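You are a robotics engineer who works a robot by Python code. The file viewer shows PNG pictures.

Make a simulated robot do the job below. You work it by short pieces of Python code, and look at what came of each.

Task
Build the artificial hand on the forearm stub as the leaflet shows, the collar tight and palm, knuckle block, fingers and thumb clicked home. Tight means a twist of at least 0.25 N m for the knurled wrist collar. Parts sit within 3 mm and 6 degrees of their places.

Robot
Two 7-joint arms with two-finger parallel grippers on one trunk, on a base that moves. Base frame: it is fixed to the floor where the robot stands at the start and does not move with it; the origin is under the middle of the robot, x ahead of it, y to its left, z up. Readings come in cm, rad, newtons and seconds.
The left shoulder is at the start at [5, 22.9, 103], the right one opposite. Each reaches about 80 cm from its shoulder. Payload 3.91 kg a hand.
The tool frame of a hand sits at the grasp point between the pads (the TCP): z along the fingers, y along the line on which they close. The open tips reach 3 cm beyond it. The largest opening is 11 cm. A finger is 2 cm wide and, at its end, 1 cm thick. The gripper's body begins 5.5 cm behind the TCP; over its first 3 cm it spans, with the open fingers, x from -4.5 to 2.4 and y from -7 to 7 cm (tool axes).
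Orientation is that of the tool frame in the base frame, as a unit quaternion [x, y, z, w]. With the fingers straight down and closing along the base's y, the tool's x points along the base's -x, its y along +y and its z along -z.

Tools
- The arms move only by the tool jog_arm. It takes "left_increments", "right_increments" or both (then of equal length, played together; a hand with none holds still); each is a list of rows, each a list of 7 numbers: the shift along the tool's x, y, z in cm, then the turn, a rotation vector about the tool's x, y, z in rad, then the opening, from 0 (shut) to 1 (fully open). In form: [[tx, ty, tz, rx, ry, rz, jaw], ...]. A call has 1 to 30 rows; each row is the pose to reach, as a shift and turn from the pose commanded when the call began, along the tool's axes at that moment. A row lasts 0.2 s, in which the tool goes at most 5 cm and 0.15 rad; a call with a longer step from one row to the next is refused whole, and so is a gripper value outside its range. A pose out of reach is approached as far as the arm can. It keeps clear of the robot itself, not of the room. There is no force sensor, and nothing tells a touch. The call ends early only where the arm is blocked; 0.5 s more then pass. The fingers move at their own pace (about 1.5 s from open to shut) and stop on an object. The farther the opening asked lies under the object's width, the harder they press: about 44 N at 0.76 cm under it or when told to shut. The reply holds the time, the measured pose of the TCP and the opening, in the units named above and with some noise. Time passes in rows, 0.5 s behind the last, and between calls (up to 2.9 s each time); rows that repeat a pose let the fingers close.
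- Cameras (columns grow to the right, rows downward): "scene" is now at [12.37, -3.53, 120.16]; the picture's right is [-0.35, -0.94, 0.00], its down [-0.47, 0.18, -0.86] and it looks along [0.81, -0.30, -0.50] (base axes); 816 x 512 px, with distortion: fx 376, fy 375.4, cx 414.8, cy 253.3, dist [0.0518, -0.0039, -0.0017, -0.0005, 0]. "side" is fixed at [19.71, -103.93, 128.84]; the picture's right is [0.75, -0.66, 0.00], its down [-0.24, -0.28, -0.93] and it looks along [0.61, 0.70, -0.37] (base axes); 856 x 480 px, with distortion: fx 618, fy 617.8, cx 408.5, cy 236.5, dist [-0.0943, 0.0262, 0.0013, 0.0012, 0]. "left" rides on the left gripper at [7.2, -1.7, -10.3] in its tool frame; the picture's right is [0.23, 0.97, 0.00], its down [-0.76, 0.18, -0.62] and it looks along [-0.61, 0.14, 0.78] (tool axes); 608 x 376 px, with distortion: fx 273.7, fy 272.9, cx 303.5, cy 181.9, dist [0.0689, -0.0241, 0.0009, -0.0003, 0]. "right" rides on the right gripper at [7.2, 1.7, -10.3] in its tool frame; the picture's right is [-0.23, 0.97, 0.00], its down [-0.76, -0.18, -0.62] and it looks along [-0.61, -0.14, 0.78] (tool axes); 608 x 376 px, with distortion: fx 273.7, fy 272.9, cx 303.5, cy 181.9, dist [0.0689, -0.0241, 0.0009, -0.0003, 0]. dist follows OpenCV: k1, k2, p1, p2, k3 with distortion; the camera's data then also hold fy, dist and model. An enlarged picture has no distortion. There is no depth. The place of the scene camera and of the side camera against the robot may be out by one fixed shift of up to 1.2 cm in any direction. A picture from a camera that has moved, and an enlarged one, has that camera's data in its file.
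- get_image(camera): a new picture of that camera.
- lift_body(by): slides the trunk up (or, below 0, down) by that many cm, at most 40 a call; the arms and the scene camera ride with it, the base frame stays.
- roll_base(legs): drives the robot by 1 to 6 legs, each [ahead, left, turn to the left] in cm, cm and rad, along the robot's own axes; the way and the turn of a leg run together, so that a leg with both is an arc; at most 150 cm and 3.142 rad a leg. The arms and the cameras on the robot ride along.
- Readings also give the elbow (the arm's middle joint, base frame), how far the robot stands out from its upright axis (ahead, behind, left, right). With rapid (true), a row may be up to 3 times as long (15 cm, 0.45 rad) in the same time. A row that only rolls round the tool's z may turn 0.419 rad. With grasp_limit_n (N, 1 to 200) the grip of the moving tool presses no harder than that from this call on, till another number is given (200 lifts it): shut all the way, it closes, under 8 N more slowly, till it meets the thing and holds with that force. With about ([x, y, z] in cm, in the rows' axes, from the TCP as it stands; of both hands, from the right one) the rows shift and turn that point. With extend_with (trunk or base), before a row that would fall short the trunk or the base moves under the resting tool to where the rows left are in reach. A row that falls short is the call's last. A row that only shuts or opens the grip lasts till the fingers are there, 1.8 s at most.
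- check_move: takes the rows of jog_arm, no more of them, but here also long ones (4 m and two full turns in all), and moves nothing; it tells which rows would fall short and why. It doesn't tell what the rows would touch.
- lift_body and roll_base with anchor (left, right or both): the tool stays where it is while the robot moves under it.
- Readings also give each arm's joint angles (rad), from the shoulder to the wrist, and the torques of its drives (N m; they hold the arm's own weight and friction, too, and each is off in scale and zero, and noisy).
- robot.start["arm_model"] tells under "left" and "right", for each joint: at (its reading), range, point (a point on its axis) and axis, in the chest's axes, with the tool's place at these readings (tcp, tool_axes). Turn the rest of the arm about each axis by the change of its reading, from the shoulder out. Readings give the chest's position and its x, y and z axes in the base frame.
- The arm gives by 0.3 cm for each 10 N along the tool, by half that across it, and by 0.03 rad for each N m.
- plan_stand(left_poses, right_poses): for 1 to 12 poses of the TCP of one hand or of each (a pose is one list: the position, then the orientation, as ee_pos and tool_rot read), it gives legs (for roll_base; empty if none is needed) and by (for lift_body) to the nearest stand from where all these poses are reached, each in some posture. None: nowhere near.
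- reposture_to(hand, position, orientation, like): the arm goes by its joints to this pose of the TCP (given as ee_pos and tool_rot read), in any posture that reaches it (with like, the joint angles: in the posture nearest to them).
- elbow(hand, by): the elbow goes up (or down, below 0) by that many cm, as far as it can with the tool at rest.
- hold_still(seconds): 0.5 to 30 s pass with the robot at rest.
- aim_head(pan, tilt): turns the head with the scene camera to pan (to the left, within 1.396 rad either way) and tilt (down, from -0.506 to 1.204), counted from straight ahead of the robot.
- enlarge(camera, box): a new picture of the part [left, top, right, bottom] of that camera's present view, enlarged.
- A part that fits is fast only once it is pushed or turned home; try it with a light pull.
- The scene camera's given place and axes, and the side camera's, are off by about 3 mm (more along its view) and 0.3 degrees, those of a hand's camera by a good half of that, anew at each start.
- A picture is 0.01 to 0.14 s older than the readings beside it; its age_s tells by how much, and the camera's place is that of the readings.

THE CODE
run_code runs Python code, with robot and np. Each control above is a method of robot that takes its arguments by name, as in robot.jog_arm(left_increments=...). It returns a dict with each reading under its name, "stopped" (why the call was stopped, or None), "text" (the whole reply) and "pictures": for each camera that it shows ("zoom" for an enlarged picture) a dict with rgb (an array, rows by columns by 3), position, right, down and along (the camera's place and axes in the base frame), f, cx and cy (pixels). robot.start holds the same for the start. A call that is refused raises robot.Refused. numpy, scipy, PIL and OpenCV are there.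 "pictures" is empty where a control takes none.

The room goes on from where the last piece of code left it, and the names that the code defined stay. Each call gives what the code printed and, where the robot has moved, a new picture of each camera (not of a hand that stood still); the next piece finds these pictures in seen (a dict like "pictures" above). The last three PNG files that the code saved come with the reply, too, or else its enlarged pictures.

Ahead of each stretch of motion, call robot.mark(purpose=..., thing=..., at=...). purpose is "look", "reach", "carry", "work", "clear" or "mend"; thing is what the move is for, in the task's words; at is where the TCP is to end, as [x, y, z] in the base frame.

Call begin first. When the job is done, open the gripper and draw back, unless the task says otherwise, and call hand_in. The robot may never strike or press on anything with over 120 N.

Request:
begin()

```text
The code runs in /workdir/runs/start0.
clock: 0.0
left_ee_pos: [35.27, -2.08, 106.89]
left_tool_rot: [0.001, 1.0, 0.0, 0.001]
left_opening: 11.0
left_joint angles: [1.897, 0.14, -1.19, 1.602, -1.206, 1.963, -1.543]
left_joint torques: [11.9, 1.13, 6.1, -2.1, -0.05, -0.09, -0.19]
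left_elbow: [33.97, 25.23, 113.52]
right_ee_pos: [36.02, -31.84, 104.71]
right_tool_rot: [0.0, 1.0, 0.0, 0.0]
right_opening: 11.0
right_joint angles: [2.108, 1.169, -1.508, 1.916, -1.155, 2.011, -2.295]
right_joint torques: [8.19, -3.91, 4.92, -2.5, -0.04, -0.06, 0.04]
right_elbow: [16.95, -50.8, 110.04]
trunk travel left (down, up): [-25.0, 25.3]
robot x, y, heading: [-0.12, 0.05, 0.005]
stands out: [41.0, 29.5, 31.5, 57.0]
chest position: [-0.1, -0.01, 103.01]
chest axes: [[1.0, 0.0, 0.0], [0.0, 1.0, 0.0], [0.0, 0.0, 1.0]]
head pan, tilt: [-0.358, 0.527]
at 0 s; pictures: scene, right, left, side
```

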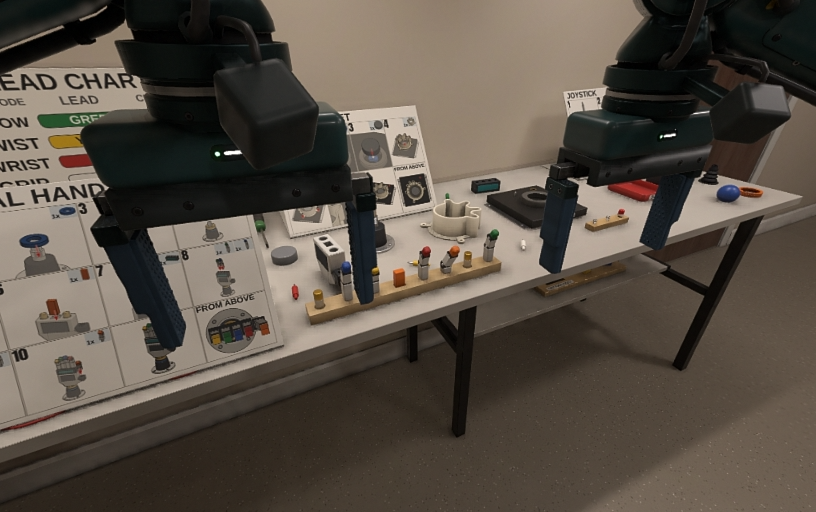

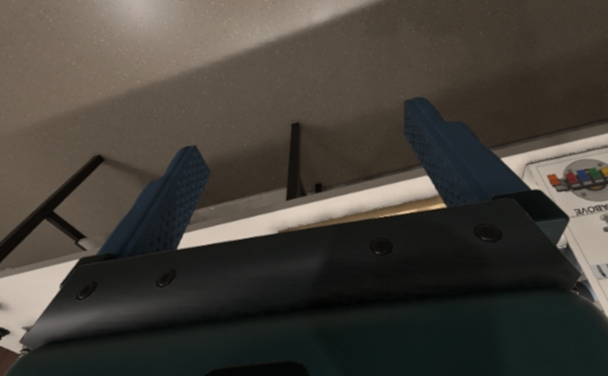

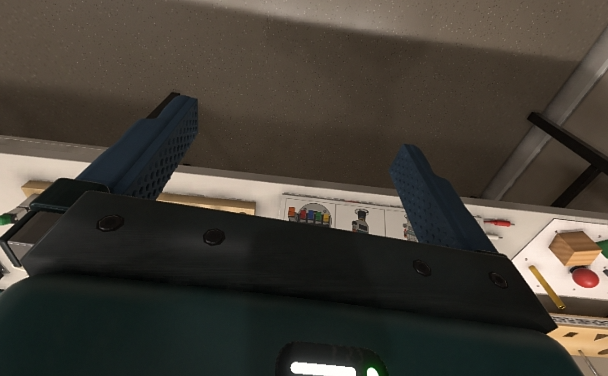

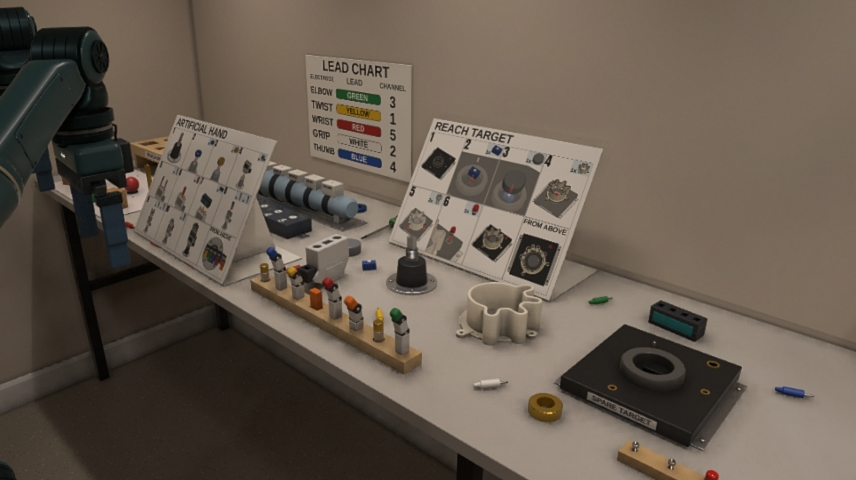

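```python
import numpy as np, cv2, os
from PIL import Image
print(robot.start.keys())
for k,v in robot.start['pictures'].items():
    print(k, {a:(b if a!='rgb' else b.shape) for a,b in v.items()})
print(robot.start['arm_model'])
def save(p,name):
    Image.fromarray(p['rgb'] if isinstance(p,dict) else p).save(name)
z=robot.enlarge(camera='scene',box=[0,170,300,430])
print({a:(b if a!='rgb' else b.shape) for a,b in z['pictures']['zoom'].items()})
z2=robot.enlarge(camera='side',box=[130,100,290,290])
z3=robot.enlarge(camera='side',box=[235,220,445,380])
```

```text
dict_keys(['stopped', 'text', 'clock', 'left_ee_pos', 'left_tool_rot', 'left_opening', 'left_joint angles', 'left_joint torques', 'left_elbow', 'right_ee_pos', 'right_tool_rot', 'right_opening', 'right_joint angles', 'right_joint torques', 'right_elbow', 'trunk travel left (down, up)', 'robot x, y, heading', 'stands out', 'chest position', 'chest axes', 'head pan, tilt', 'pictures', 'arm_model'])
scene {'position': array([ 12.37,  -3.53, 120.16]), 'right': array([-0.3498, -0.9368,  0.    ]), 'down': array([-0.4714,  0.176 , -0.8642]), 'along': array([ 0.8096, -0.3023, -0.5032]), 'f': 376.0, 'cx': 414.8, 'cy': 253.3, 'fy': 375.4, 'dist': array([ 0.0518, -0.0039, -0.0017, -0.0005,  0.    ]), 'model': 'radial', 'age_s': 0.012, 'rgb': (512, 816, 3)}
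right {'position': array([ 28.66, -30.14, 115.04]), 'right': array([2.284e-01, 9.736e-01, 7.000e-04]), 'down': array([ 0.7616, -0.1791,  0.6228]), 'along': array([ 0.6065, -0.1418, -0.7824]), 'f': 273.7, 'cx': 303.5, 'cy': 181.9, 'fy': 272.9, 'dist': array([ 0.0689, -0.0241,  0.0009, -0.0003,  0.    ]), 'model': 'radial', 'age_s': 0.017, 'rgb': (376, 608, 3)}
left {'position': array([ 27.92,  -3.85, 117.11]), 'right': array([-2.270e-01,  9.739e-01,  1.000e-04]), 'down': array([0.7614, 0.1773, 0.6237]), 'along': array([ 0.6073,  0.1416, -0.7818]), 'f': 273.7, 'cx': 303.5, 'cy': 181.9, 'fy': 272.9, 'dist': array([ 0.0689, -0.0241,  0.0009, -0.0003,  0.    ]), 'model': 'radial', 'age_s': 0.03, 'rgb': (376, 608, 3)}
side {'position': array([  19.71, -103.93,  128.84]), 'right': array([ 0.7511, -0.6602,  0.    ]), 'down': array([-0.2443, -0.2779, -0.929 ]), 'along': array([ 0.6134,  0.6977, -0.37  ]), 'f': 618.0, 'cx': 408.5, 'cy': 236.5, 'fy': 617.8, 'dist': array([-0.0943,  0.0262,  0.0013,  0.0012,  0.    ]), 'model': 'radial', 'age_s': 0.068, 'rgb': (480, 856, 3)}
{'left': {'at': [1.8977, 0.13963, -1.19031, 1.60256, -1.20655, 1.96367, -1.54235], 'range': [[-1.15192, 2.96706], [-0.40143, 2.56563], [-2.56563, 2.56563], [0.03491, 2.51327], [-2.86234, 2.86234], [-2.00713, 2.00713], [-3.00197, 3.00197]], 'point': [[5.0, 16.46, 0.0], [5.0, 22.9, 0.0], [13.72, 24.19, 2.96], [34.08, 25.37, 10.64], [35.7, 16.73, 14.98], [35.16, -2.11, 22.79], [35.16, -2.11, 17.29]], 'axis': [[0.0, -1.0, 0.0], [-0.321, 0.0, 0.9471], [-0.9379, -0.1391, -0.3179], [0.347, -0.3677, -0.8628], [0.0266, 0.9234, -0.3829], [0.9996, -0.0283, 0.0012], [-0.0012, 0.0001, 1.0]], 'slides': [False, False, False, False, False, False, False], 'tcp': [35.18, -2.11, 3.79], 'tool_axes': [[-1.0, -0.0001, -0.0012], [-0.0001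, 1.0, -0.0001], [0.0012, -0.0001, -1.0]]}, 'right': {'at': [2.10836, 1.16955, -1.50866, 1.91585, -1.15541, 2.00992, -2.29476], 'range': [[-1.15192, 2.96706], [-0.40143, 2.56563], [-2.56563, 2.56563], [0.03491, 2.51327], [-2.86234, 2.86234], [-2.00713, 2.00713], [-3.00197, 3.00197]], 'point': [[5.0, -16.46, 0.0], [5.0, -22.9, 0.0], [8.12, -31.46, 1.86], [16.91, -50.66, 7.25], [23.81, -45.62, 12.06], [36.04, -31.78, 20.73], [36.04, -31.78, 15.23]], 'axis': [[0.0, -1.0, 0.0], [0.512, 0.0, -0.859], [0.3354, -0.9206, 0.1999], [-0.5601, -0.0242, 0.8281], [0.5994, 0.6782, 0.4252], [-0.7492, 0.6623, -0.0001], [0.0001, 0.0, -1.0]], 'slides': [False, False, False, False, False, False, False], 'tcp': [36.04, -31.78, 1.73], 'tool_axes': [[-1.0, -0.0001, -0.0001], [-0.0001, 1.0, 0.0], [0.0001, 0.0, -1.0]]}}
{'position': array([ 12.37,  -3.53, 120.16]), 'right': array([-0.3498, -0.9368,  0.    ]), 'down': array([-0.4714,  0.176 , -0.8642]), 'along': array([ 0.8096, -0.3023, -0.5032]), 'f': 744.9, 'cx': 809.6, 'cy': 163.7, 'age_s': 0.012, 'rgb': (510, 816, 3)}
at 0 s; pictures: 002_zoom.png, 003_zoom.png, 004_zoom.png
```

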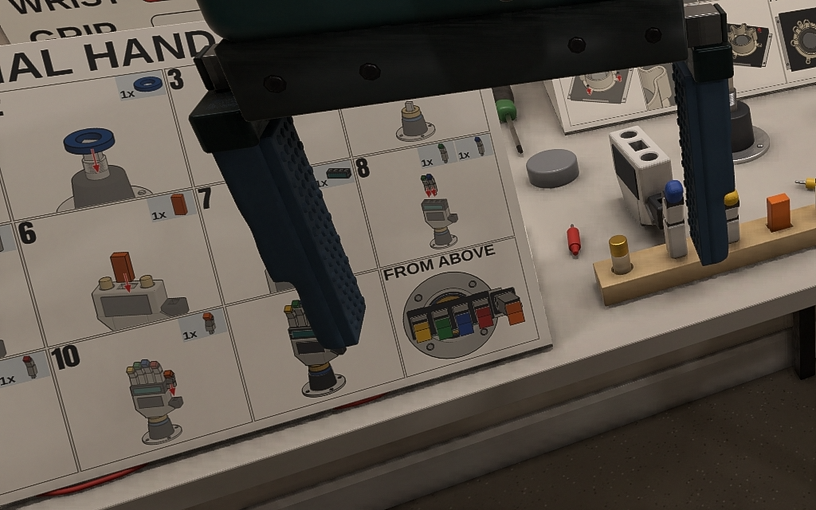

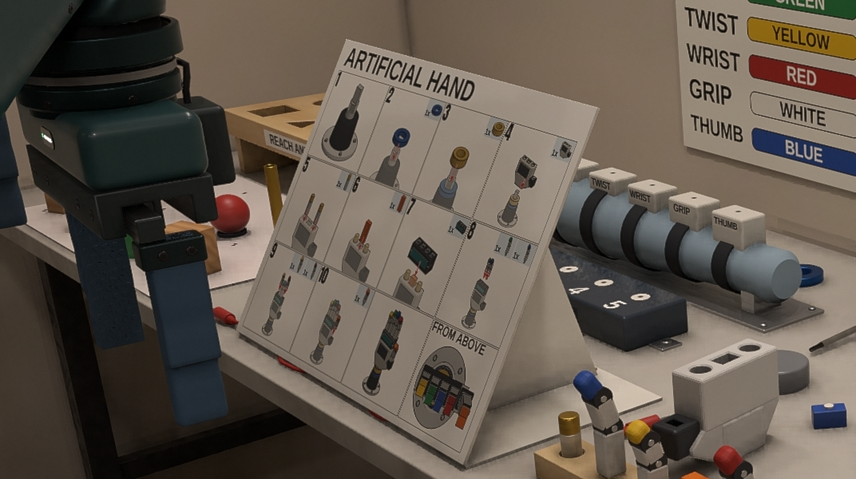

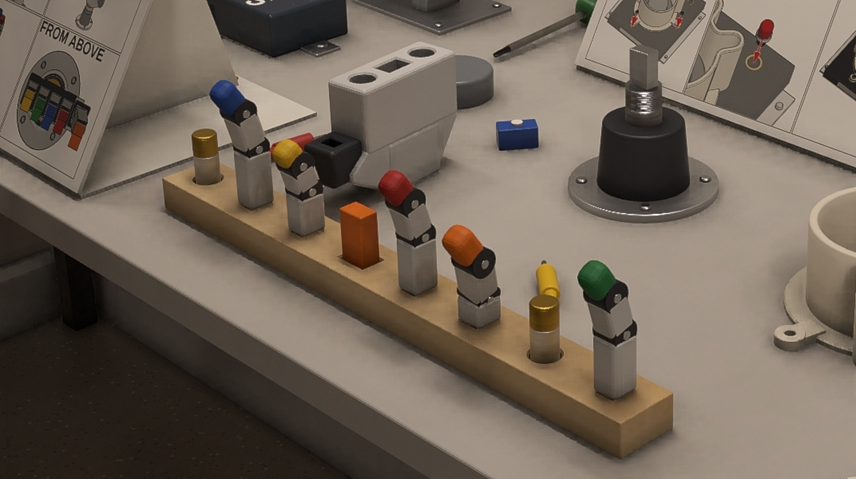

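```python
z=robot.enlarge(camera='side',box=[150,110,280,200])
z=robot.enlarge(camera='side',box=[140,160,270,240])
z=robot.enlarge(camera='side',box=[130,200,260,290])
```

```text
at 0 s; pictures: 005_zoom.png, 006_zoom.png, 007_zoom.png
```

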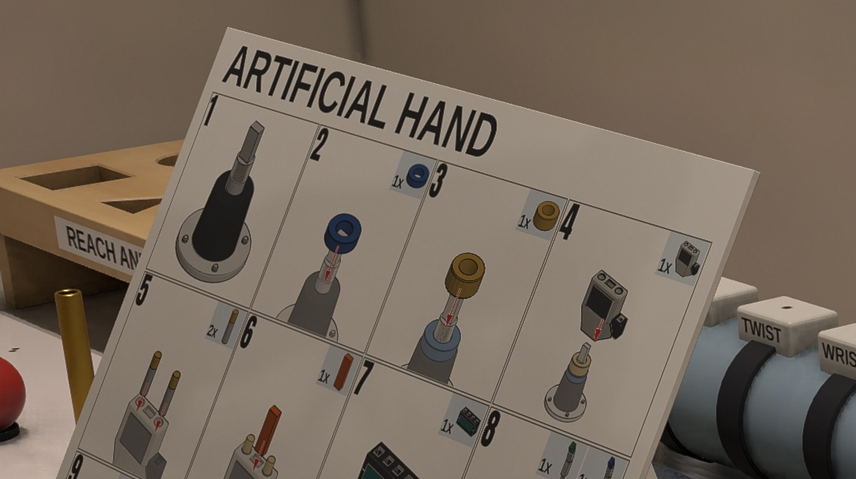

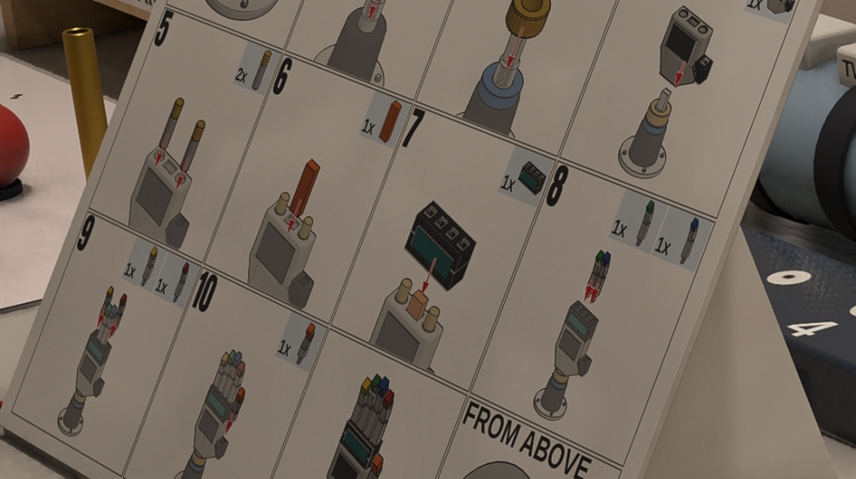

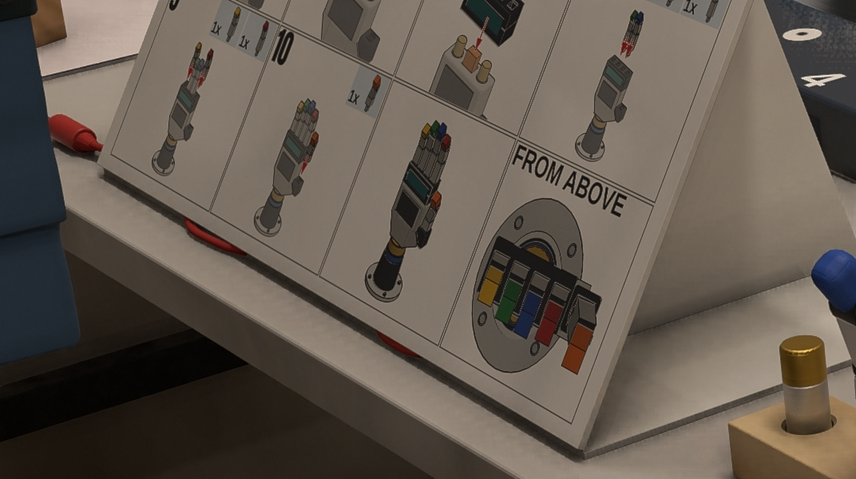

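```python
z=robot.enlarge(camera='side',box=[270,170,450,300])
z=robot.enlarge(camera='side',box=[450,270,830,480])
z=robot.enlarge(camera='scene',box=[250,150,560,340])
```

```text
at 0 s; pictures: 008_zoom.png, 009_zoom.png, 010_zoom.png
```

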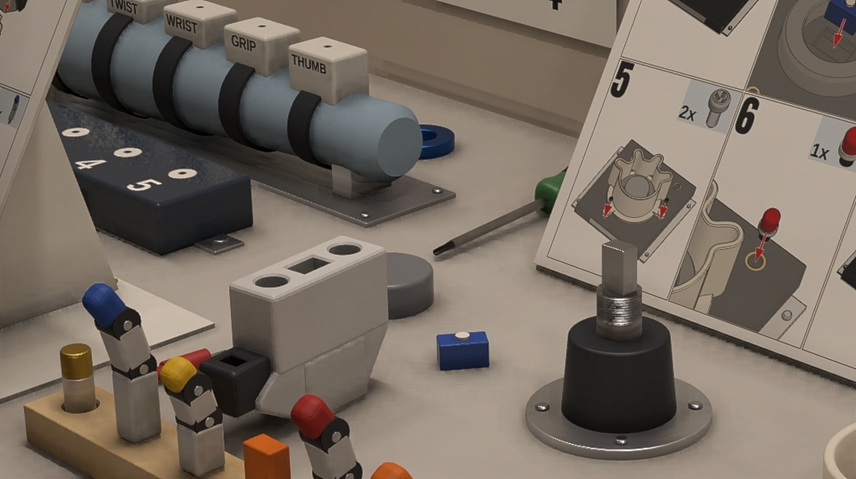

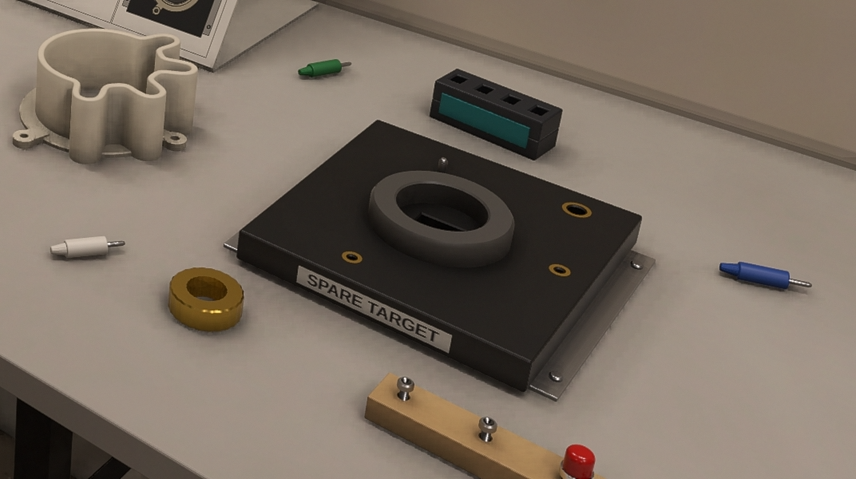

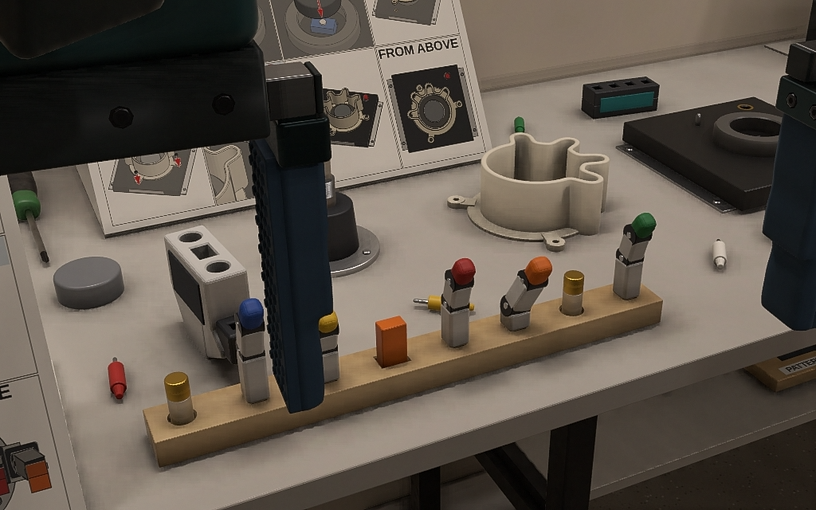

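```python
from scipy.spatial.transform import Rotation as Rot
def ray(p,u,v):
    fx=p['f']; fy=p.get('fy',fx)
    if 'dist' in p and p['dist'] is not None:
        K=np.array([[fx,0,p['cx']],[0,fy,p['cy']],[0,0,1.]])
        x,y=cv2.undistortPointsIter(np.array([[[u,v]]],float),K,np.array(p['dist'],float),None,None,(3,50,1e-9))[0,0]
    else:
        x=(u-p['cx'])/fx; y=(v-p['cy'])/fy
    d=np.array(p['right'])*x+np.array(p['down'])*y+np.array(p['along'])
    return np.array(p['position'],float), d/np.linalg.norm(d)
def proj(p,X):
    X=np.atleast_2d(np.array(X,float))-p['position']
    c=np.stack([X@p['right'],X@p['down'],X@p['along']],1)
    fx=p['f']; fy=p.get('fy',fx)
    K=np.array([[fx,0,p['cx']],[0,fy,p['cy']],[0,0,1.]])
    d=np.array(p['dist'],float) if 'dist' in p and p['dist'] is not None else np.zeros(5)
    return cv2.projectPoints(c,np.zeros(3),np.zeros(3),K,d)[0][:,0]
def tri(*obs):
    A=np.zeros((3,3));b=np.zeros(3);R=[]
    for p,u,v in obs:
        o,d=ray(p,u,v);M=np.eye(3)-np.outer(d,d);A+=M;b+=M@o;R.append((o,M))
    X=np.linalg.solve(A,b)
    return X,[round(float(np.linalg.norm(M@(X-o))),2) for o,M in R]
def onz(p,u,v,z):
    o,d=ray(p,u,v);return o+d*(z-o[2])/d[2]
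def zoom(cam,box):
    return robot.enlarge(camera=cam,box=[int(b) for b in box])['pictures']['zoom']
np.set_printoptions(precision=3,suppress=True,linewidth=150)
S1=zoom('scene',[300,215,420,325])
S2=zoom('scene',[400,200,520,300])
D1=zoom('side',[235,220,445,380])
```

```text
at 0 s; pictures: 011_zoom.png, 012_zoom.png, 013_zoom.png
```

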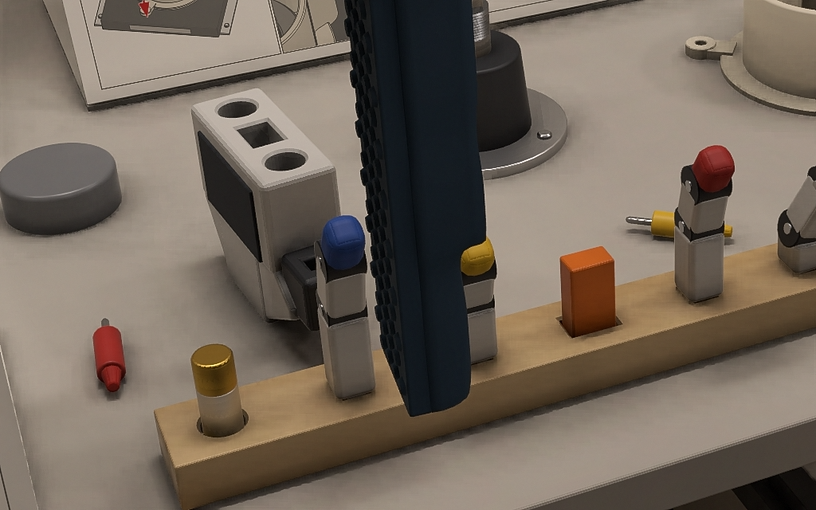

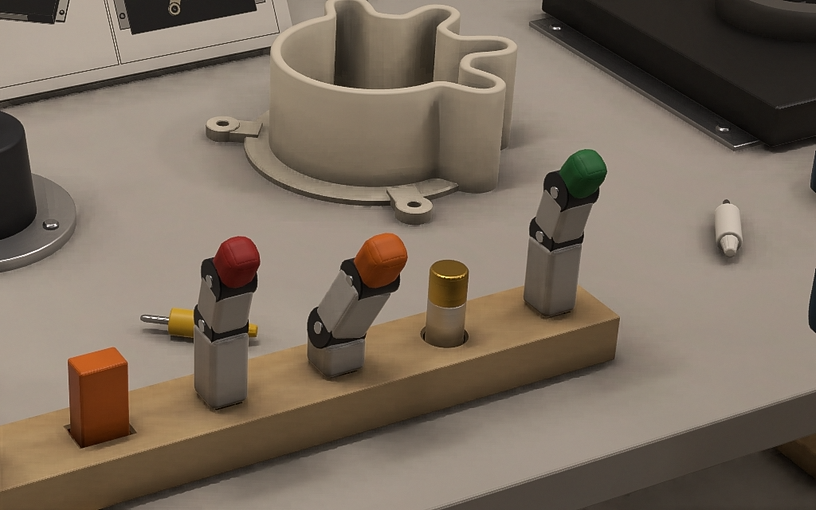

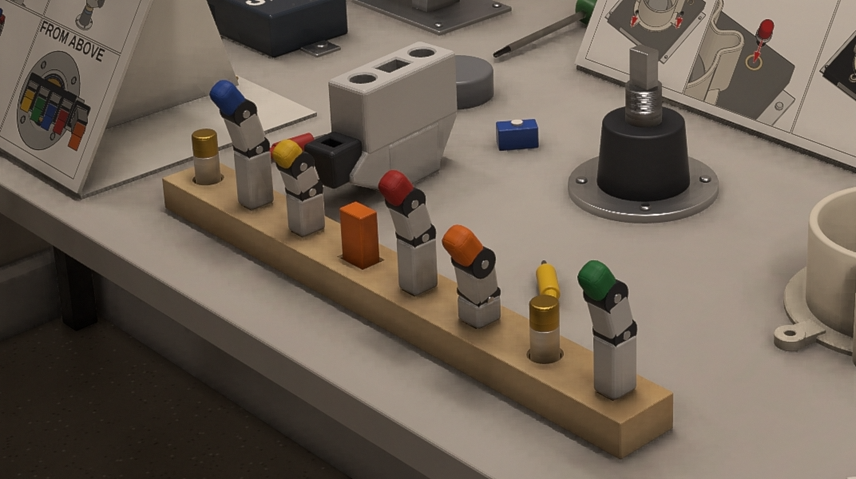

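```python
pts={
'pinL top':((S1,212,354),(D1,204,134)),
'pinR top':((S2,449,269),(D1,544,301)),
'key top':((S1,587,258),(D1,358,208)),
'palm hole near':((S1,285,160),(D1,364,78)),
'palm hole far':((S1,236,109),(D1,422,53)),
'palm slot':((S1,260,134),(D1,394,66)),
'rack FL top':((S1,176,468),(D1,163,178)),
'rack FR top':((S2,619,319),(D1,621,424)),
'rack BR top':((S2,583,286),(D1,672,394)),
'rack FR bot':((S2,615,359),(D1,621,459)),
'gray puck':((S1,60,165),(D1,466,66)),
'blue tip':((S1,343,240),(D1,226,96)),
'red tip':((S2,237,261),(D1,396,187)),
'orange tip':((S2,381,259),(D1,462,245)),
'green tip':((S2,584,173),(D1,596,280)),
'yellow tip':((S1,476,257),(D1,287,154)),
}
for k,o in pts.items(): print(k,*tri(*o))
sd=robot.start['pictures']['side']
for k,(u,v) in dict(ring=(360,208),collar=(545,408),knuckle=(677,330),stub=(412,284)).items():
    print(k,[onz(sd,u,v,z) for z in (80,82,84)])
```

```text
pinL top [69.094 -6.408 80.856] [0.03, 0.03]
pinR top [ 71.826 -37.484  80.98 ] [0.04, 0.04]
key top [ 70.451 -21.931  80.96 ] [0.09, 0.09]
palm hole near [ 78.241 -11.081  83.617] [0.06, 0.06]
palm hole far [83.656 -9.842 83.572] [0.03, 0.03]
palm slot [ 80.982 -10.472  83.552] [0.04, 0.04]
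rack FL top [66.952 -4.336 77.623] [0.1, 0.1]
rack FR top [ 70.541 -45.109  77.706] [0.06, 0.06]
rack BR top [ 73.777 -45.178  77.823] [0.34, 0.34]
rack FR bot [ 70.498 -45.157  75.699] [0.05, 0.05]
gray puck [92.878 -1.841 77.519] [0.2, 0.2]
blue tip [ 68.098 -11.672  85.443] [0.04, 0.04]
red tip [ 69.694 -27.248  84.561] [0.04, 0.04]
orange tip [ 69.714 -33.275  83.391] [0.01, 0.01]
green tip [ 70.951 -42.815  84.8  ] [0.01, 0.01]
yellow tip [ 68.944 -16.876  83.084] [0.11, 0.11]
ring [array([104.174,   9.912,  80.   ]), array([100.716,   5.25 ,  82.   ]), array([97.257,  0.588, 84.   ])]
collar [array([ 74.902, -67.323,  80.   ]), array([ 72.642, -68.822,  82.   ]), array([ 70.382, -70.321,  84.   ])]
knuckle [array([106.165, -69.359,  80.   ]), array([102.624, -70.774,  82.   ]), array([ 99.084, -72.19 ,  84.   ])]
stub [array([ 85.966, -29.516,  80.   ]), array([ 83.253, -32.564,  82.   ]), array([ 80.54 , -35.611,  84.   ])]
at 0 s; pictures: none, as the robot has not moved
```

```python
sc=robot.start['pictures']['scene']; lf=robot.start['pictures']['left']; rt=robot.start['pictures']['right']
ZT=75.7
print('legs',onz(sc,460,435,0),onz(sc,412,361,0),onz(sc,679,368,0),onz(lf,532,118,0),onz(sd,103,378,0),onz(sd,222,328,0))
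print('front edge',onz(sc,0,437,ZT),onz(sc,480,293,ZT),onz(sc,802,197,ZT),onz(sd,300,345,ZT),onz(sd,530,478,ZT))
print('leaflet A bottom',onz(sd,223,285,ZT),onz(sd,134,229,ZT),onz(sc,284,345,ZT), 'back', onz(sd,312,258,ZT))
print('leaflet B bottom',onz(sd,389,242,ZT),onz(sd,550,301,ZT),onz(sc,284,237,ZT),onz(sc,437,207,ZT))
print('leaflet B top right',tri((sc,415,106),(sd,603,149)))
print('knuckle',tri((sc,485,181),(sd,678,310)))
for k,(u,v) in dict(ring=(360,208),collar=(545,408),knuckle=(677,330),stub=(412,284)).items():
    print(k,onz(sd,u,v,ZT+0.5))
# top of leaflet A: assume same height as B
A=zoom('side',[370,225,460,305])
B=zoom('side',[325,180,405,235])
C=zoom('side',[505,380,585,430])
```

```text
legs [ 83.358 -46.683   0.   ] [120.82  -42.764   0.   ] [  80.097 -144.237    0.   ] [ 59.843 108.643   0.   ] [ 57.767 108.072   0.   ] [107.699 113.177   0.   ]
front edge [59.334 33.538 75.7  ] [ 64.661 -36.877  75.7  ] [  74.5   -149.381   75.7  ] [ 63.253 -27.779  75.7  ] [ 67.633 -71.162  75.7  ]
leaflet A bottom [63.606  1.012 75.7  ] [60.662 44.467 75.7  ] [63.264  0.425 75.7  ] back [84.059  0.584 75.7  ]
leaflet B bottom [102.246  -3.337  75.7  ] [106.181 -45.189  75.7  ] [103.053  -2.213  75.7  ] [107.28  -46.022  75.7  ]
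leaflet B top right (array([120.522, -43.982, 101.926]), [0.0, 0.0])
knuckle (array([114.133, -65.693,  79.101]), [0.08, 0.08])
ring [110.746  18.769  76.2  ]
collar [ 79.196 -64.475  76.2  ]
knuckle [112.891 -66.669  76.2  ]
stub [ 91.121 -23.727  76.2  ]
at 0 s; pictures: 014_zoom.png, 015_zoom.png, 016_zoom.png
```

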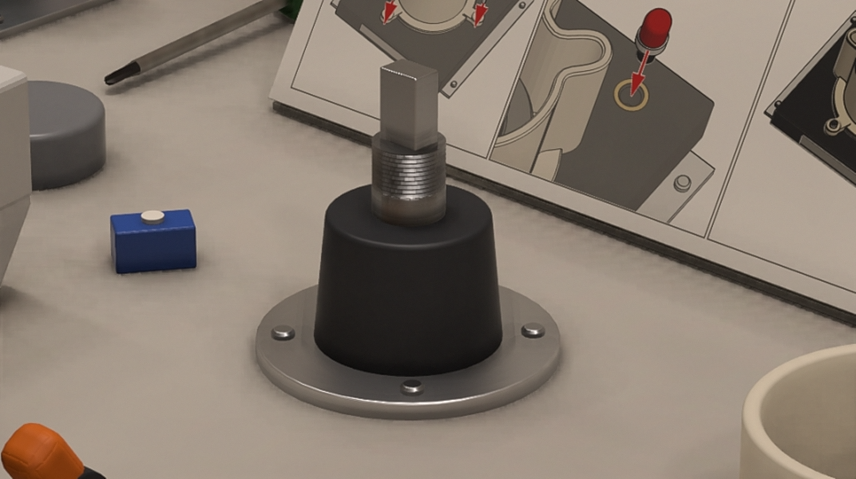

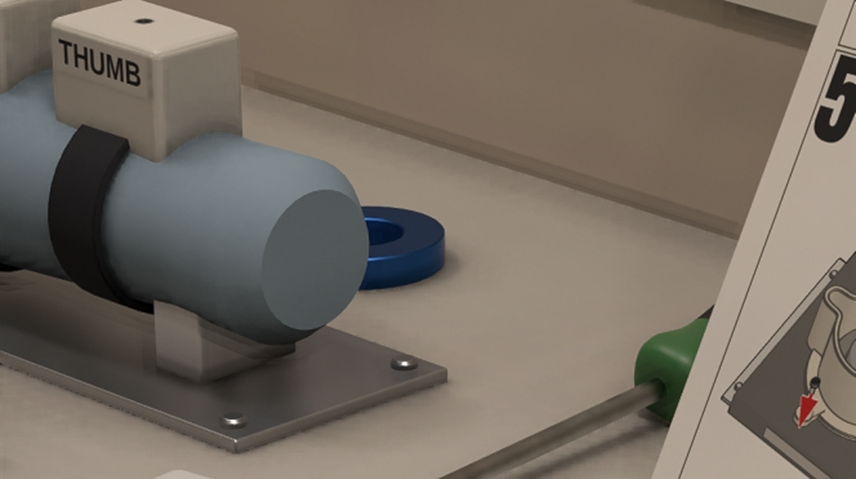

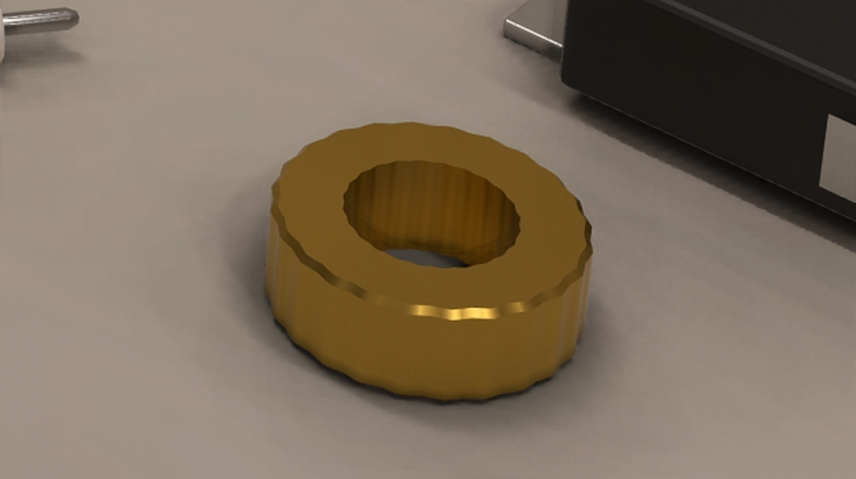

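```python
for i in range(4):
    r=robot.get_image(camera='left')
    p=r['pictures']['left']
    print(list(r.keys()) if i==0 else '', p['position'],p['along'], r.get('left_ee_pos'), r.get('left_tool_rot'))
print(r['text'])
AM=robot.start['arm_model']
def fk_all(h,q):
    m=AM[h]; T=np.eye(4); P=[]
    for i in range(7):
        a=np.array(m['axis'][i],float);a/=np.linalg.norm(a);p=np.array(m['point'][i],float)
        P.append(T[:3,:3]@p+T[:3,3])
        R=Rot.from_rotvec(a*(q[i]-m['at'][i])).as_matrix()
        Ti=np.eye(4);Ti[:3,:3]=R;Ti[:3,3]=p-R@p
        T=T@Ti
    pos=T[:3,:3]@np.array(m['tcp'])+T[:3,3]
    Rt=T[:3,:3]@np.array(m['tool_axes']).T
    return pos,Rt,np.array(P)
for h in ('left','right'):
    print(h,fk_all(h,[0,0,0,0,0,0,0]))
import inspect
print([m for m in dir(robot) if not m.startswith('_')])
```

```text
['stopped', 'text', 'taken', 'pictures'] [ 27.92  -3.85 117.11] [ 0.607  0.142 -0.782] None None
 [ 27.92  -3.85 117.11] [ 0.607  0.142 -0.782] None None
 [ 27.92  -3.85 117.11] [ 0.607  0.142 -0.782] None None
 [ 27.92  -3.85 117.11] [ 0.607  0.142 -0.782] None None
taken
left (array([  4.993,  22.9  , -79.998]), array([[-1.,  0., -0.],
       [ 0.,  1.,  0.],
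       [ 0.,  0., -1.]]), array([[  5.   ,  16.46 ,   0.   ],
       [  5.   ,  22.9  ,   0.   ],
       [  5.003,  22.896,  -9.299],
       [  6.999,  22.89 , -30.999],
       [  4.994,  22.895, -40.596],
       [  4.992,  22.892, -60.998],
       [  4.992,  22.899, -66.498]]))
right (array([  5.001, -22.912, -80.003]), array([[-1., -0., -0.],
       [-0.,  1., -0.],
       [ 0., -0., -1.]]), array([[  5.   , -16.46 ,   0.   ],
       [  5.   , -22.9  ,   0.   ],
       [  5.   , -22.899,  -9.299],
       [  6.997, -22.908, -31.001],
       [  4.996, -22.906, -40.6  ],
       [  5.002, -22.91 , -61.003],
       [  5.002, -22.911, -66.503]]))
['Refused', 'start']
at 0 s; pictures: none, as the robot has not moved
```

```python
from scipy.optimize import least_squares
def circ(c,r,n=72,R=None):
    t=np.linspace(0,2*np.pi,n+1)
    P=np.stack([r*np.cos(t),r*np.sin(t),0*t],1)
    if R is not None: P=P@R.T
    return np.array(c)+P
def rect(c,a,b,yaw):
    R=Rot.from_euler('z',yaw).as_matrix()
    return np.array(c)+np.array([[a,b,0],[-a,b,0],[-a,-b,0],[a,-b,0],[a,b,0]])/2@R.T
def overlay(p,curves,name,color=(0,255,0),gain=1.0,scale=1):
    im=np.clip(p['rgb'].astype(float)*gain,0,255).astype(np.uint8)
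    if scale!=1: im=cv2.resize(im,None,fx=scale,fy=scale,interpolation=cv2.INTER_CUBIC)
    im=np.ascontiguousarray(im)
    for c in curves:
        uv=(proj(p,c)+0.5)*scale-0.5
        if len(uv)==1:
            cv2.drawMarker(im,tuple(np.round(uv[0]).astype(int)),color,cv2.MARKER_CROSS,10,1)
        else: cv2.polylines(im,[np.round(uv*16).astype(np.int32)],False,color,1,cv2.LINE_AA,4)
    Image.fromarray(im).save(name)
def fitcirc(p,uv,z):
    P=np.array([onz(p,u,v,z) for u,v in uv])[:,:2]
    f=least_squares(lambda x:np.linalg.norm(P-x[:2],axis=1)-x[2],[*P.mean(0),1.])
    return np.array([f.x[0],f.x[1],z]),f.x[2],np.abs(f.fun).max()
def zat(p,u,v,xy):
    o,d=ray(p,u,v); t=(np.array(xy[:2])-o[:2])@d[:2]/(d[:2]@d[:2]); return o+t*d
print('plate',fitcirc(A,[(256,340),(560,338),(410,404),(300,383),(520,381),(290,298),(525,296)],ZT+0.45))
c0=fitcirc(A,[(256,340),(560,338),(410,404),(300,383),(520,381),(290,298),(525,296)],ZT+0.45)[0]
for nm,(u,v) in dict(tangtop=(409,66),threadtop=(409,140),conetop=(409,213),conebot=(409,333)).items(): print(nm,zat(A,u,v,c0))
print('tang corners',[onz(A,u,v,zat(A,409,66,c0)[2]) for u,v in [(381,68),(401,60),(438,70),(417,78)]])
print('screws',[onz(A,u,v,ZT+0.6) for u,v in [(283,331),(412,386),(533,329)]])
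print('scale',np.linalg.norm(c0-A['position'])/A['f'])
print('collar',fitcirc(C,[(272,195),(592,238),(410,123),(460,312),(340,285),(545,295),(330,140),(540,170)],ZT+1.6))
print('collar in',fitcirc(C,[(344,205),(520,225),(420,160),(445,267),(380,252),(490,180)],ZT+1.6))
print('collar bot',fitcirc(C,[(266,290),(320,362),(400,396),(470,401),(540,384),(577,350)],ZT))
print('ring top',fitcirc(B,[(445,231),(375,207),(420,214),(380,259),(425,250)],ZT+1.0))
print('ring bot',fitcirc(B,[(444,262),(370,289),(400,286),(430,277)],ZT))
```

```text
plate (array([ 92.017, -22.647,  76.15 ]), np.float64(4.91099988729567), np.float64(0.06018678817054468))
tangtop [ 92.019 -22.648  85.604]
threadtop [ 92.022 -22.652  83.062]
conetop [ 92.026 -22.655  80.513]
conebot [ 92.033 -22.661  76.233]
tang corners [array([ 91.24 , -22.192,  85.604]), array([ 92.171, -22.094,  85.604]), array([ 92.48 , -23.509,  85.604]), array([ 91.529, -23.578,  85.604])]
screws [array([ 88.954, -19.94 ,  76.3  ]), array([ 89.463, -25.697,  76.3  ]), array([ 95.181, -25.214,  76.3  ])]
scale 0.03271038666309644
collar (array([ 78.918, -64.645,  77.3  ]), np.float64(2.214984117133814), np.float64(0.0822873744918442))
collar in (array([ 79.014, -64.601,  77.3  ]), np.float64(1.2672261663177493), np.float64(0.030645718286530954))
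collar bot (array([ 79.092, -64.57 ,  75.7  ]), np.float64(2.2853146887586067), np.float64(0.013808537551418532))
ring top (array([109.999,  18.859,  76.7  ]), np.float64(2.4440678492944494), np.float64(0.04104833749356329))
ring bot (array([110.16 ,  18.857,  75.7  ]), np.float64(2.2669267919917466), np.float64(0.002250070012624672))
at 0 s; pictures: none, as the robot has not moved
```

```python
robot.mark(purpose='look',thing='room for the base under the bench',at=[36.0,-31.8,104.7])
r=robot.aim_head(pan=-0.2,tilt=1.2)
print(r['text'])
```

```text
clock: 1.4
left_ee_pos: [35.27, -2.08, 106.89]
left_tool_rot: [0.001, 1.0, 0.0, 0.001]
left_opening: 11.0
left_joint angles: [1.897, 0.14, -1.19, 1.602, -1.206, 1.963, -1.543]
left_joint torques: [12.09, 1.53, 6.08, -2.06, -0.05, -0.1, -0.2]
left_elbow: [33.97, 25.23, 113.52]
right_ee_pos: [36.02, -31.84, 104.71]
right_tool_rot: [0.0, 1.0, 0.0, 0.0]
right_opening: 11.0
right_joint angles: [2.108, 1.169, -1.508, 1.916, -1.155, 2.011, -2.295]
right_joint torques: [8.29, -3.82, 4.92, -2.34, -0.05, -0.06, 0.03]
right_elbow: [16.95, -50.8, 110.04]
trunk travel left (down, up): [-25.0, 25.3]
robot x, y, heading: [-0.12, 0.05, 0.005]
stands out: [41.0, 29.5, 31.5, 57.0]
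chest position: [-0.1, -0.01, 103.01]
chest axes: [[1.0, 0.0, 0.0], [0.0, 1.0, 0.0], [0.0, 0.0, 1.0]]
head pan, tilt: [-0.202, 1.199]
at 1 s; pictures: scene, side
```

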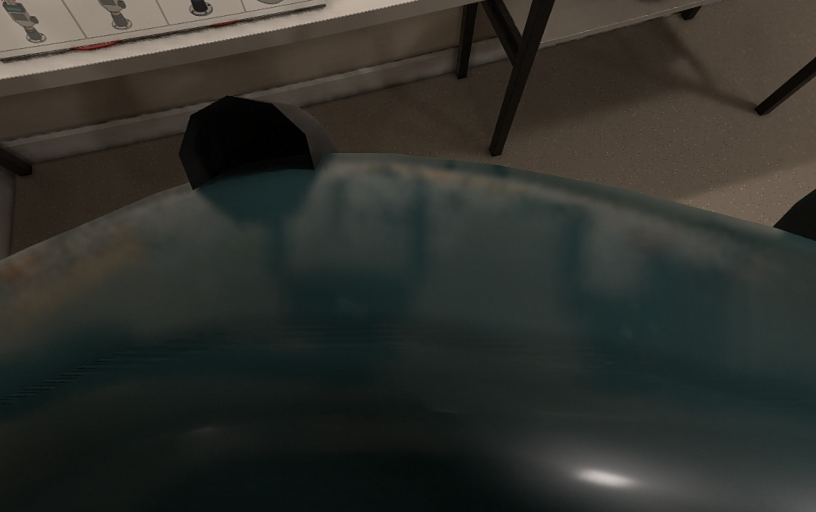

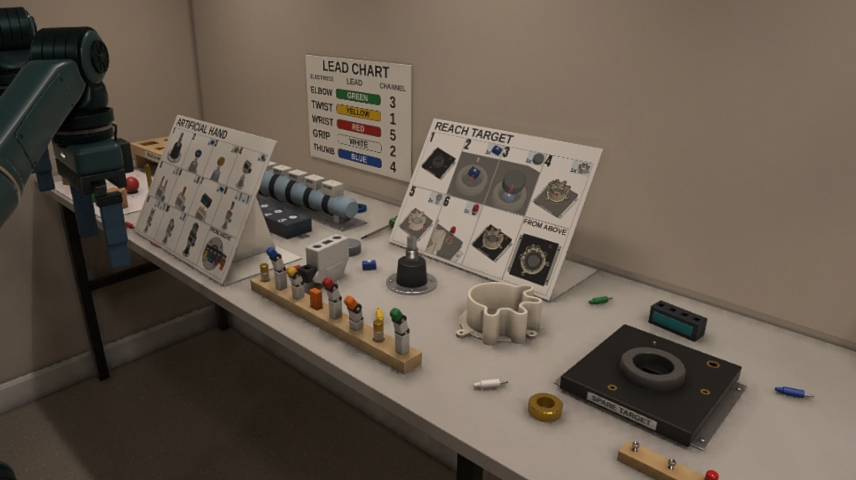

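```python
print(seen['scene']['position'])
for z in (10,20,30,40): print(onz(sd,10,470,z))
def Rtool(yaw=0.,tilt=0.,roll=0.):
    # fingers down, closing along y at yaw 0; tilt>0: fingers point forward
    return Rot.from_euler('z',yaw)*Rot.from_euler('y',-tilt)*Rot.from_euler('x',roll)*Rot.from_quat([0,1,0,0])
def pose(p,R): return [float(x) for x in p]+[float(x) for x in R.as_quat()]
tests={
'ring':dict(left_poses=[pose([110,18.9,78.8],Rtool(0.3))]),
'ring+stub':dict(left_poses=[pose([110,18.9,78.8],Rtool(0.3)),pose([91.8,-22.9,84],Rtool(0))]),
'knuckle':dict(right_poses=[pose([113.5,-66,79.5],Rtool(0))]),
'both':dict(left_poses=[pose([110,18.9,78.8],Rtool(0.3))],right_poses=[pose([113.5,-66,79.5],Rtool(0))]),
'both tilt':dict(left_poses=[pose([110,18.9,78.8],Rtool(0.3,0.45))],right_poses=[pose([113.5,-66,79.5],Rtool(0,0.45))]),
'far':dict(left_poses=[pose([116,0,79],Rtool(0.))],right_poses=[pose([118,-45,79],Rtool(0))]),
}
for k,a in tests.items():
    try:
        r=robot.plan_stand(**a); print(k,r['text'])
    except Exception as e: print(k,'ERR',e)
```

```text
[  8.84  -1.21 114.54]
[20.794 62.749 10.   ]
[20.703 48.723 20.   ]
[20.612 34.698 30.   ]
[20.52  20.672 40.   ]
ring legs: [[37.5, 7.5, 0.0], [0.0, 0.0, -1.047]]
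by: 0.0
ring+stub legs: [[37.5, 7.5, 0.0], [0.0, 0.0, -1.047]]
by: 0.0
knuckle legs: [[45.0, -60.0, 0.0], [0.0, 0.0, 1.047]]
by: 0.0
both legs: None
by: None
both tilt legs: [[45.0, -30.0, 0.0]]
by: -10.0
far legs: None
by: None
at 1 s; pictures: scene, side
```

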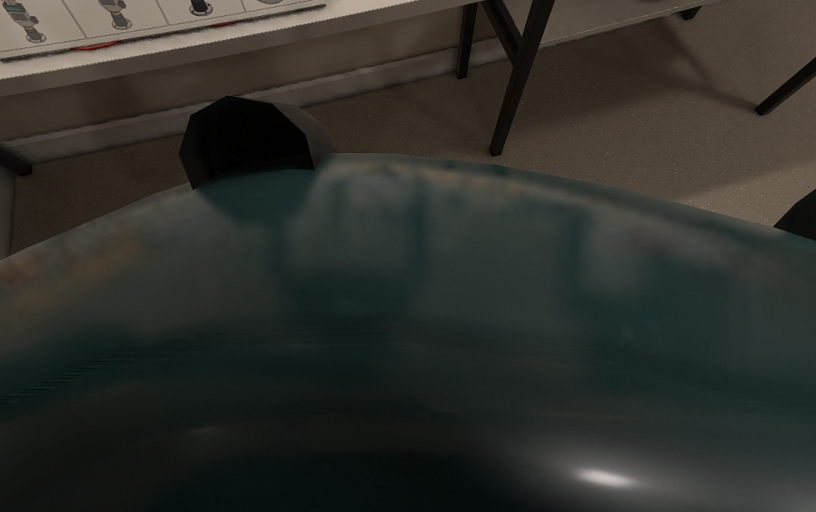

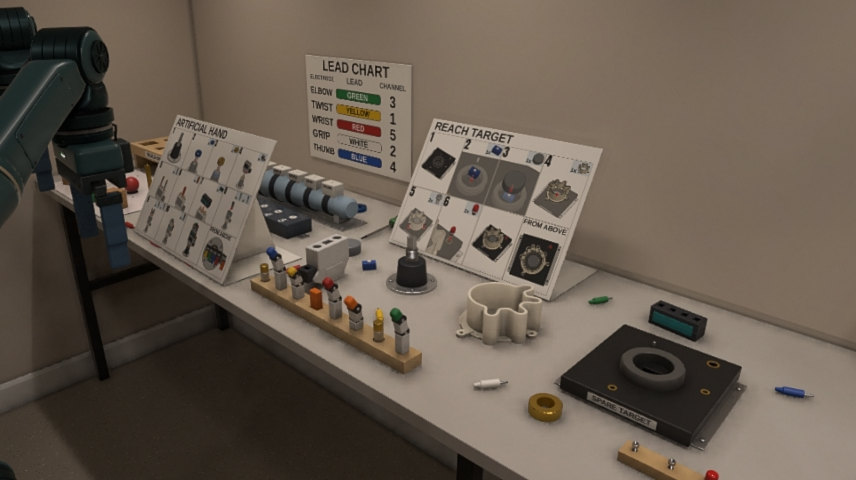

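```python
print('back edge',onz(B,242,85,ZT),onz(B,735,240,ZT),onz(sd,855,347,ZT))
p1=onz(B,447,369,ZT+0.3);p2=onz(B,237,440,ZT+0.3);p3=onz(B,0,355,ZT+0.3);print('plate',p1,p2,p3)
mid=(p1+p2)/2; ax=(p3-p2);ax/=np.linalg.norm(ax)
def onplane(p,u,v,P0,n):
    o,d=ray(p,u,v);return o+d*((np.array(P0)-o)@n)/(d@n)
nrm=np.cross(ax,[0,0,1])
for nm,(u,v) in dict(endc=(314,260),endtop=(326,190),thumbhole=(143,20)).items(): print(nm,onplane(B,u,v,mid,nrm))
zt=onplane(B,143,20,mid,nrm)[2]
print('thumb blk',[onz(B,u,v,zt) for u,v in [(238,30),(160,52),(52,14)]])
tA=np.array([np.sin(0.085)*-1,np.cos(0.085),0])
print('leafA top',onplane(sd,276,140,[63.4,0.7,ZT],tA),onplane(sd,177,114,[60.5,44.5,ZT],tA))
print('leafB top L',onplane(sd,433,119,[102.6,-2.8,ZT],tA))
print('screwdriver',onz(B,670,370,ZT+1))
print('housing',onz(sd,498,325,ZT), onz(sd,495,295,ZT+5))
print('spare target',[onz(sd,u,v,ZT+2.3) for u,v in [(559,377),(625,325),(742,367),(692,433)]])
print('chart',onplane(sd,411,180,onz(B,242,85,ZT),np.array([1,0.085,0])))
K=zoom('side',[635,290,720,345])
G=zoom('side',[0,0,200,280])
```

```text
back edge [117.828  35.969  75.7  ] [119.85   13.257  75.7  ] [130.793 -89.573  75.7  ]
plate [105.894   9.486  76.   ] [98.175  8.867 76.   ] [97.037 18.793 76.   ]
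endc [101.919  10.183  79.994]
endtop [101.986   9.598  82.162]
thumbhole [101.152  16.868  85.536]
thumb blk [array([102.586,  14.321,  85.536]), array([99.751, 14.035, 85.536]), array([99.566, 19.043, 85.536])]
leafA top [ 78.349   1.974 102.045] [ 75.686  45.794 101.726]
leafB top L [117.193  -1.557 101.631]
screwdriver [109.373   3.815  76.7  ]
housing [ 92.265 -44.621  75.7  ] [ 92.8   -43.112  80.7  ]
spare target [array([ 84.394, -62.794,  78.   ]), array([104.781, -61.257,  78.   ]), array([106.64 , -79.816,  78.   ]), array([ 86.732, -81.544,  78.   ])]
chart [120.096   9.291  84.062]
at 1 s; pictures: 030_zoom.png, 031_zoom.png
```

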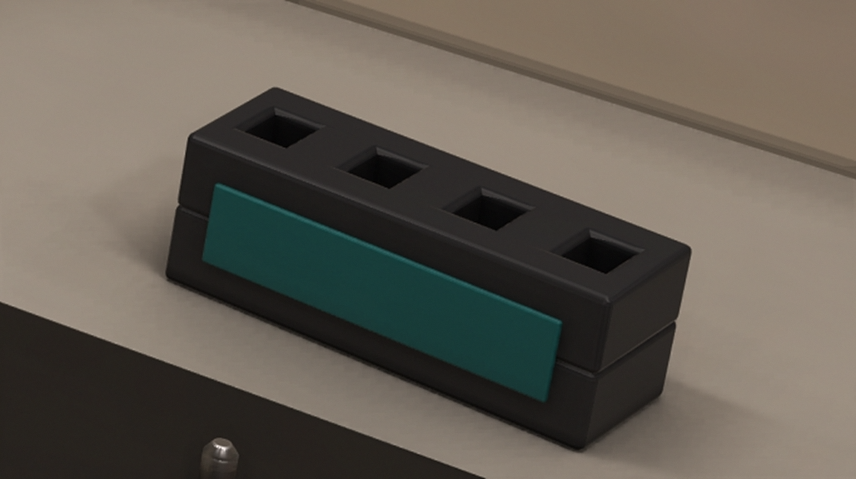

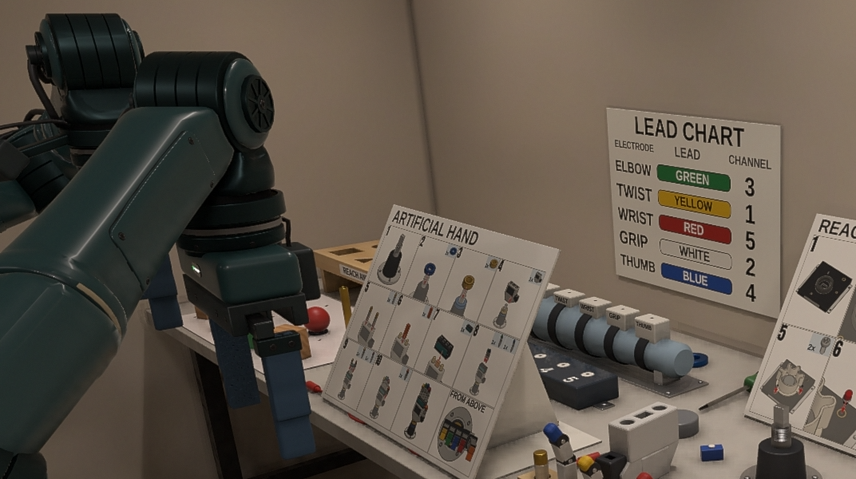

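```python
zk=79.1
kc=[onz(K,u,v,zk) for u,v in [(188,135),(275,87),(693,247),(608,302)]]
print(kc,[np.linalg.norm(kc[i]-kc[i-1]) for i in range(4)])
print('holes',[onz(K,u,v,zk) for u,v in [(278,128),(381,168),(488,209),(597,251)]])
print('bottom',zat(K,583,449,kc[3]),zat(K,167,278,kc[0]),zat(K,663,395,kc[2]))
for xx in (104,108,110,112):
    r=robot.plan_stand(left_poses=[pose([xx,0,79],Rtool(0.))],right_poses=[pose([xx,-45,79],Rtool(0))]); print(xx,r['text'].replace('\n',' '))
for xx in (104,108,112,116,120,124,128):
    r=robot.plan_stand(left_poses=[pose([xx,5,82],Rtool(0.))]); print(xx,r['text'].replace('\n',' '))
    r=robot.plan_stand(right_poses=[pose([xx,-60,82],Rtool(0.))]); print(xx,r['text'].replace('\n',' '))
G2=zoom('side',[0,400,120,480])
```

```text
[array([112.211, -61.678,  79.1  ]), array([115.488, -61.805,  79.1  ]), array([115.269, -70.42 ,  79.1  ]), array([111.948, -70.299,  79.1  ])] [np.float64(8.62500130826662), np.float64(3.2799166471057455), np.float64(8.617725988845928), np.float64(3.3228558074550807)]
holes [array([113.852, -62.725,  79.1  ]), array([113.798, -64.909,  79.1  ]), array([113.765, -67.099,  79.1  ]), array([113.723, -69.268,  79.1  ])]
bottom [111.976 -70.373  75.906] [112.231 -61.723  75.832] [115.274 -70.433  75.815]
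104 legs: [[45.0, -22.5, 0.0]] by: 0.0
108 legs: None by: None
110 legs: None by: None
112 legs: None by: None
104 legs: [[45.0, -15.0, 0.0], [0.0, 0.0, -0.262]] by: 0.0
104 legs: [[45.0, -30.0, 0.0], [0.0, 0.0, 0.262]] by: 0.0
108 legs: [[37.5, 0.0, 0.0], [0.0, 0.0, -1.047]] by: 0.0
108 legs: [[45.0, -30.0, 0.0], [0.0, 0.0, 0.524]] by: 0.0
112 legs: [[37.5, 0.0, 0.0], [0.0, 0.0, -1.047]] by: 0.0
112 legs: [[45.0, -37.5, 0.0], [0.0, 0.0, 0.524]] by: 0.0
116 legs: [[45.0, 7.5, 0.0], [0.0, 0.0, -1.571]] by: -20.0
116 legs: [[45.0, -60.0, 0.0], [0.0, 0.0, 1.047]] by: 0.0
120 legs: [[45.0, 7.5, 0.0], [0.0, 0.0, -1.571]] by: -20.0
120 legs: [[45.0, -60.0, 0.0], [0.0, 0.0, 1.047]] by: 0.0
124 legs: None by: None
124 legs: [[45.0, -60.0, 0.0], [0.0, 0.0, 1.047]] by: 0.0
128 legs: None by: None
128 legs: None by: None
at 1 s; pictures: scene, side, 050_zoom.png
```

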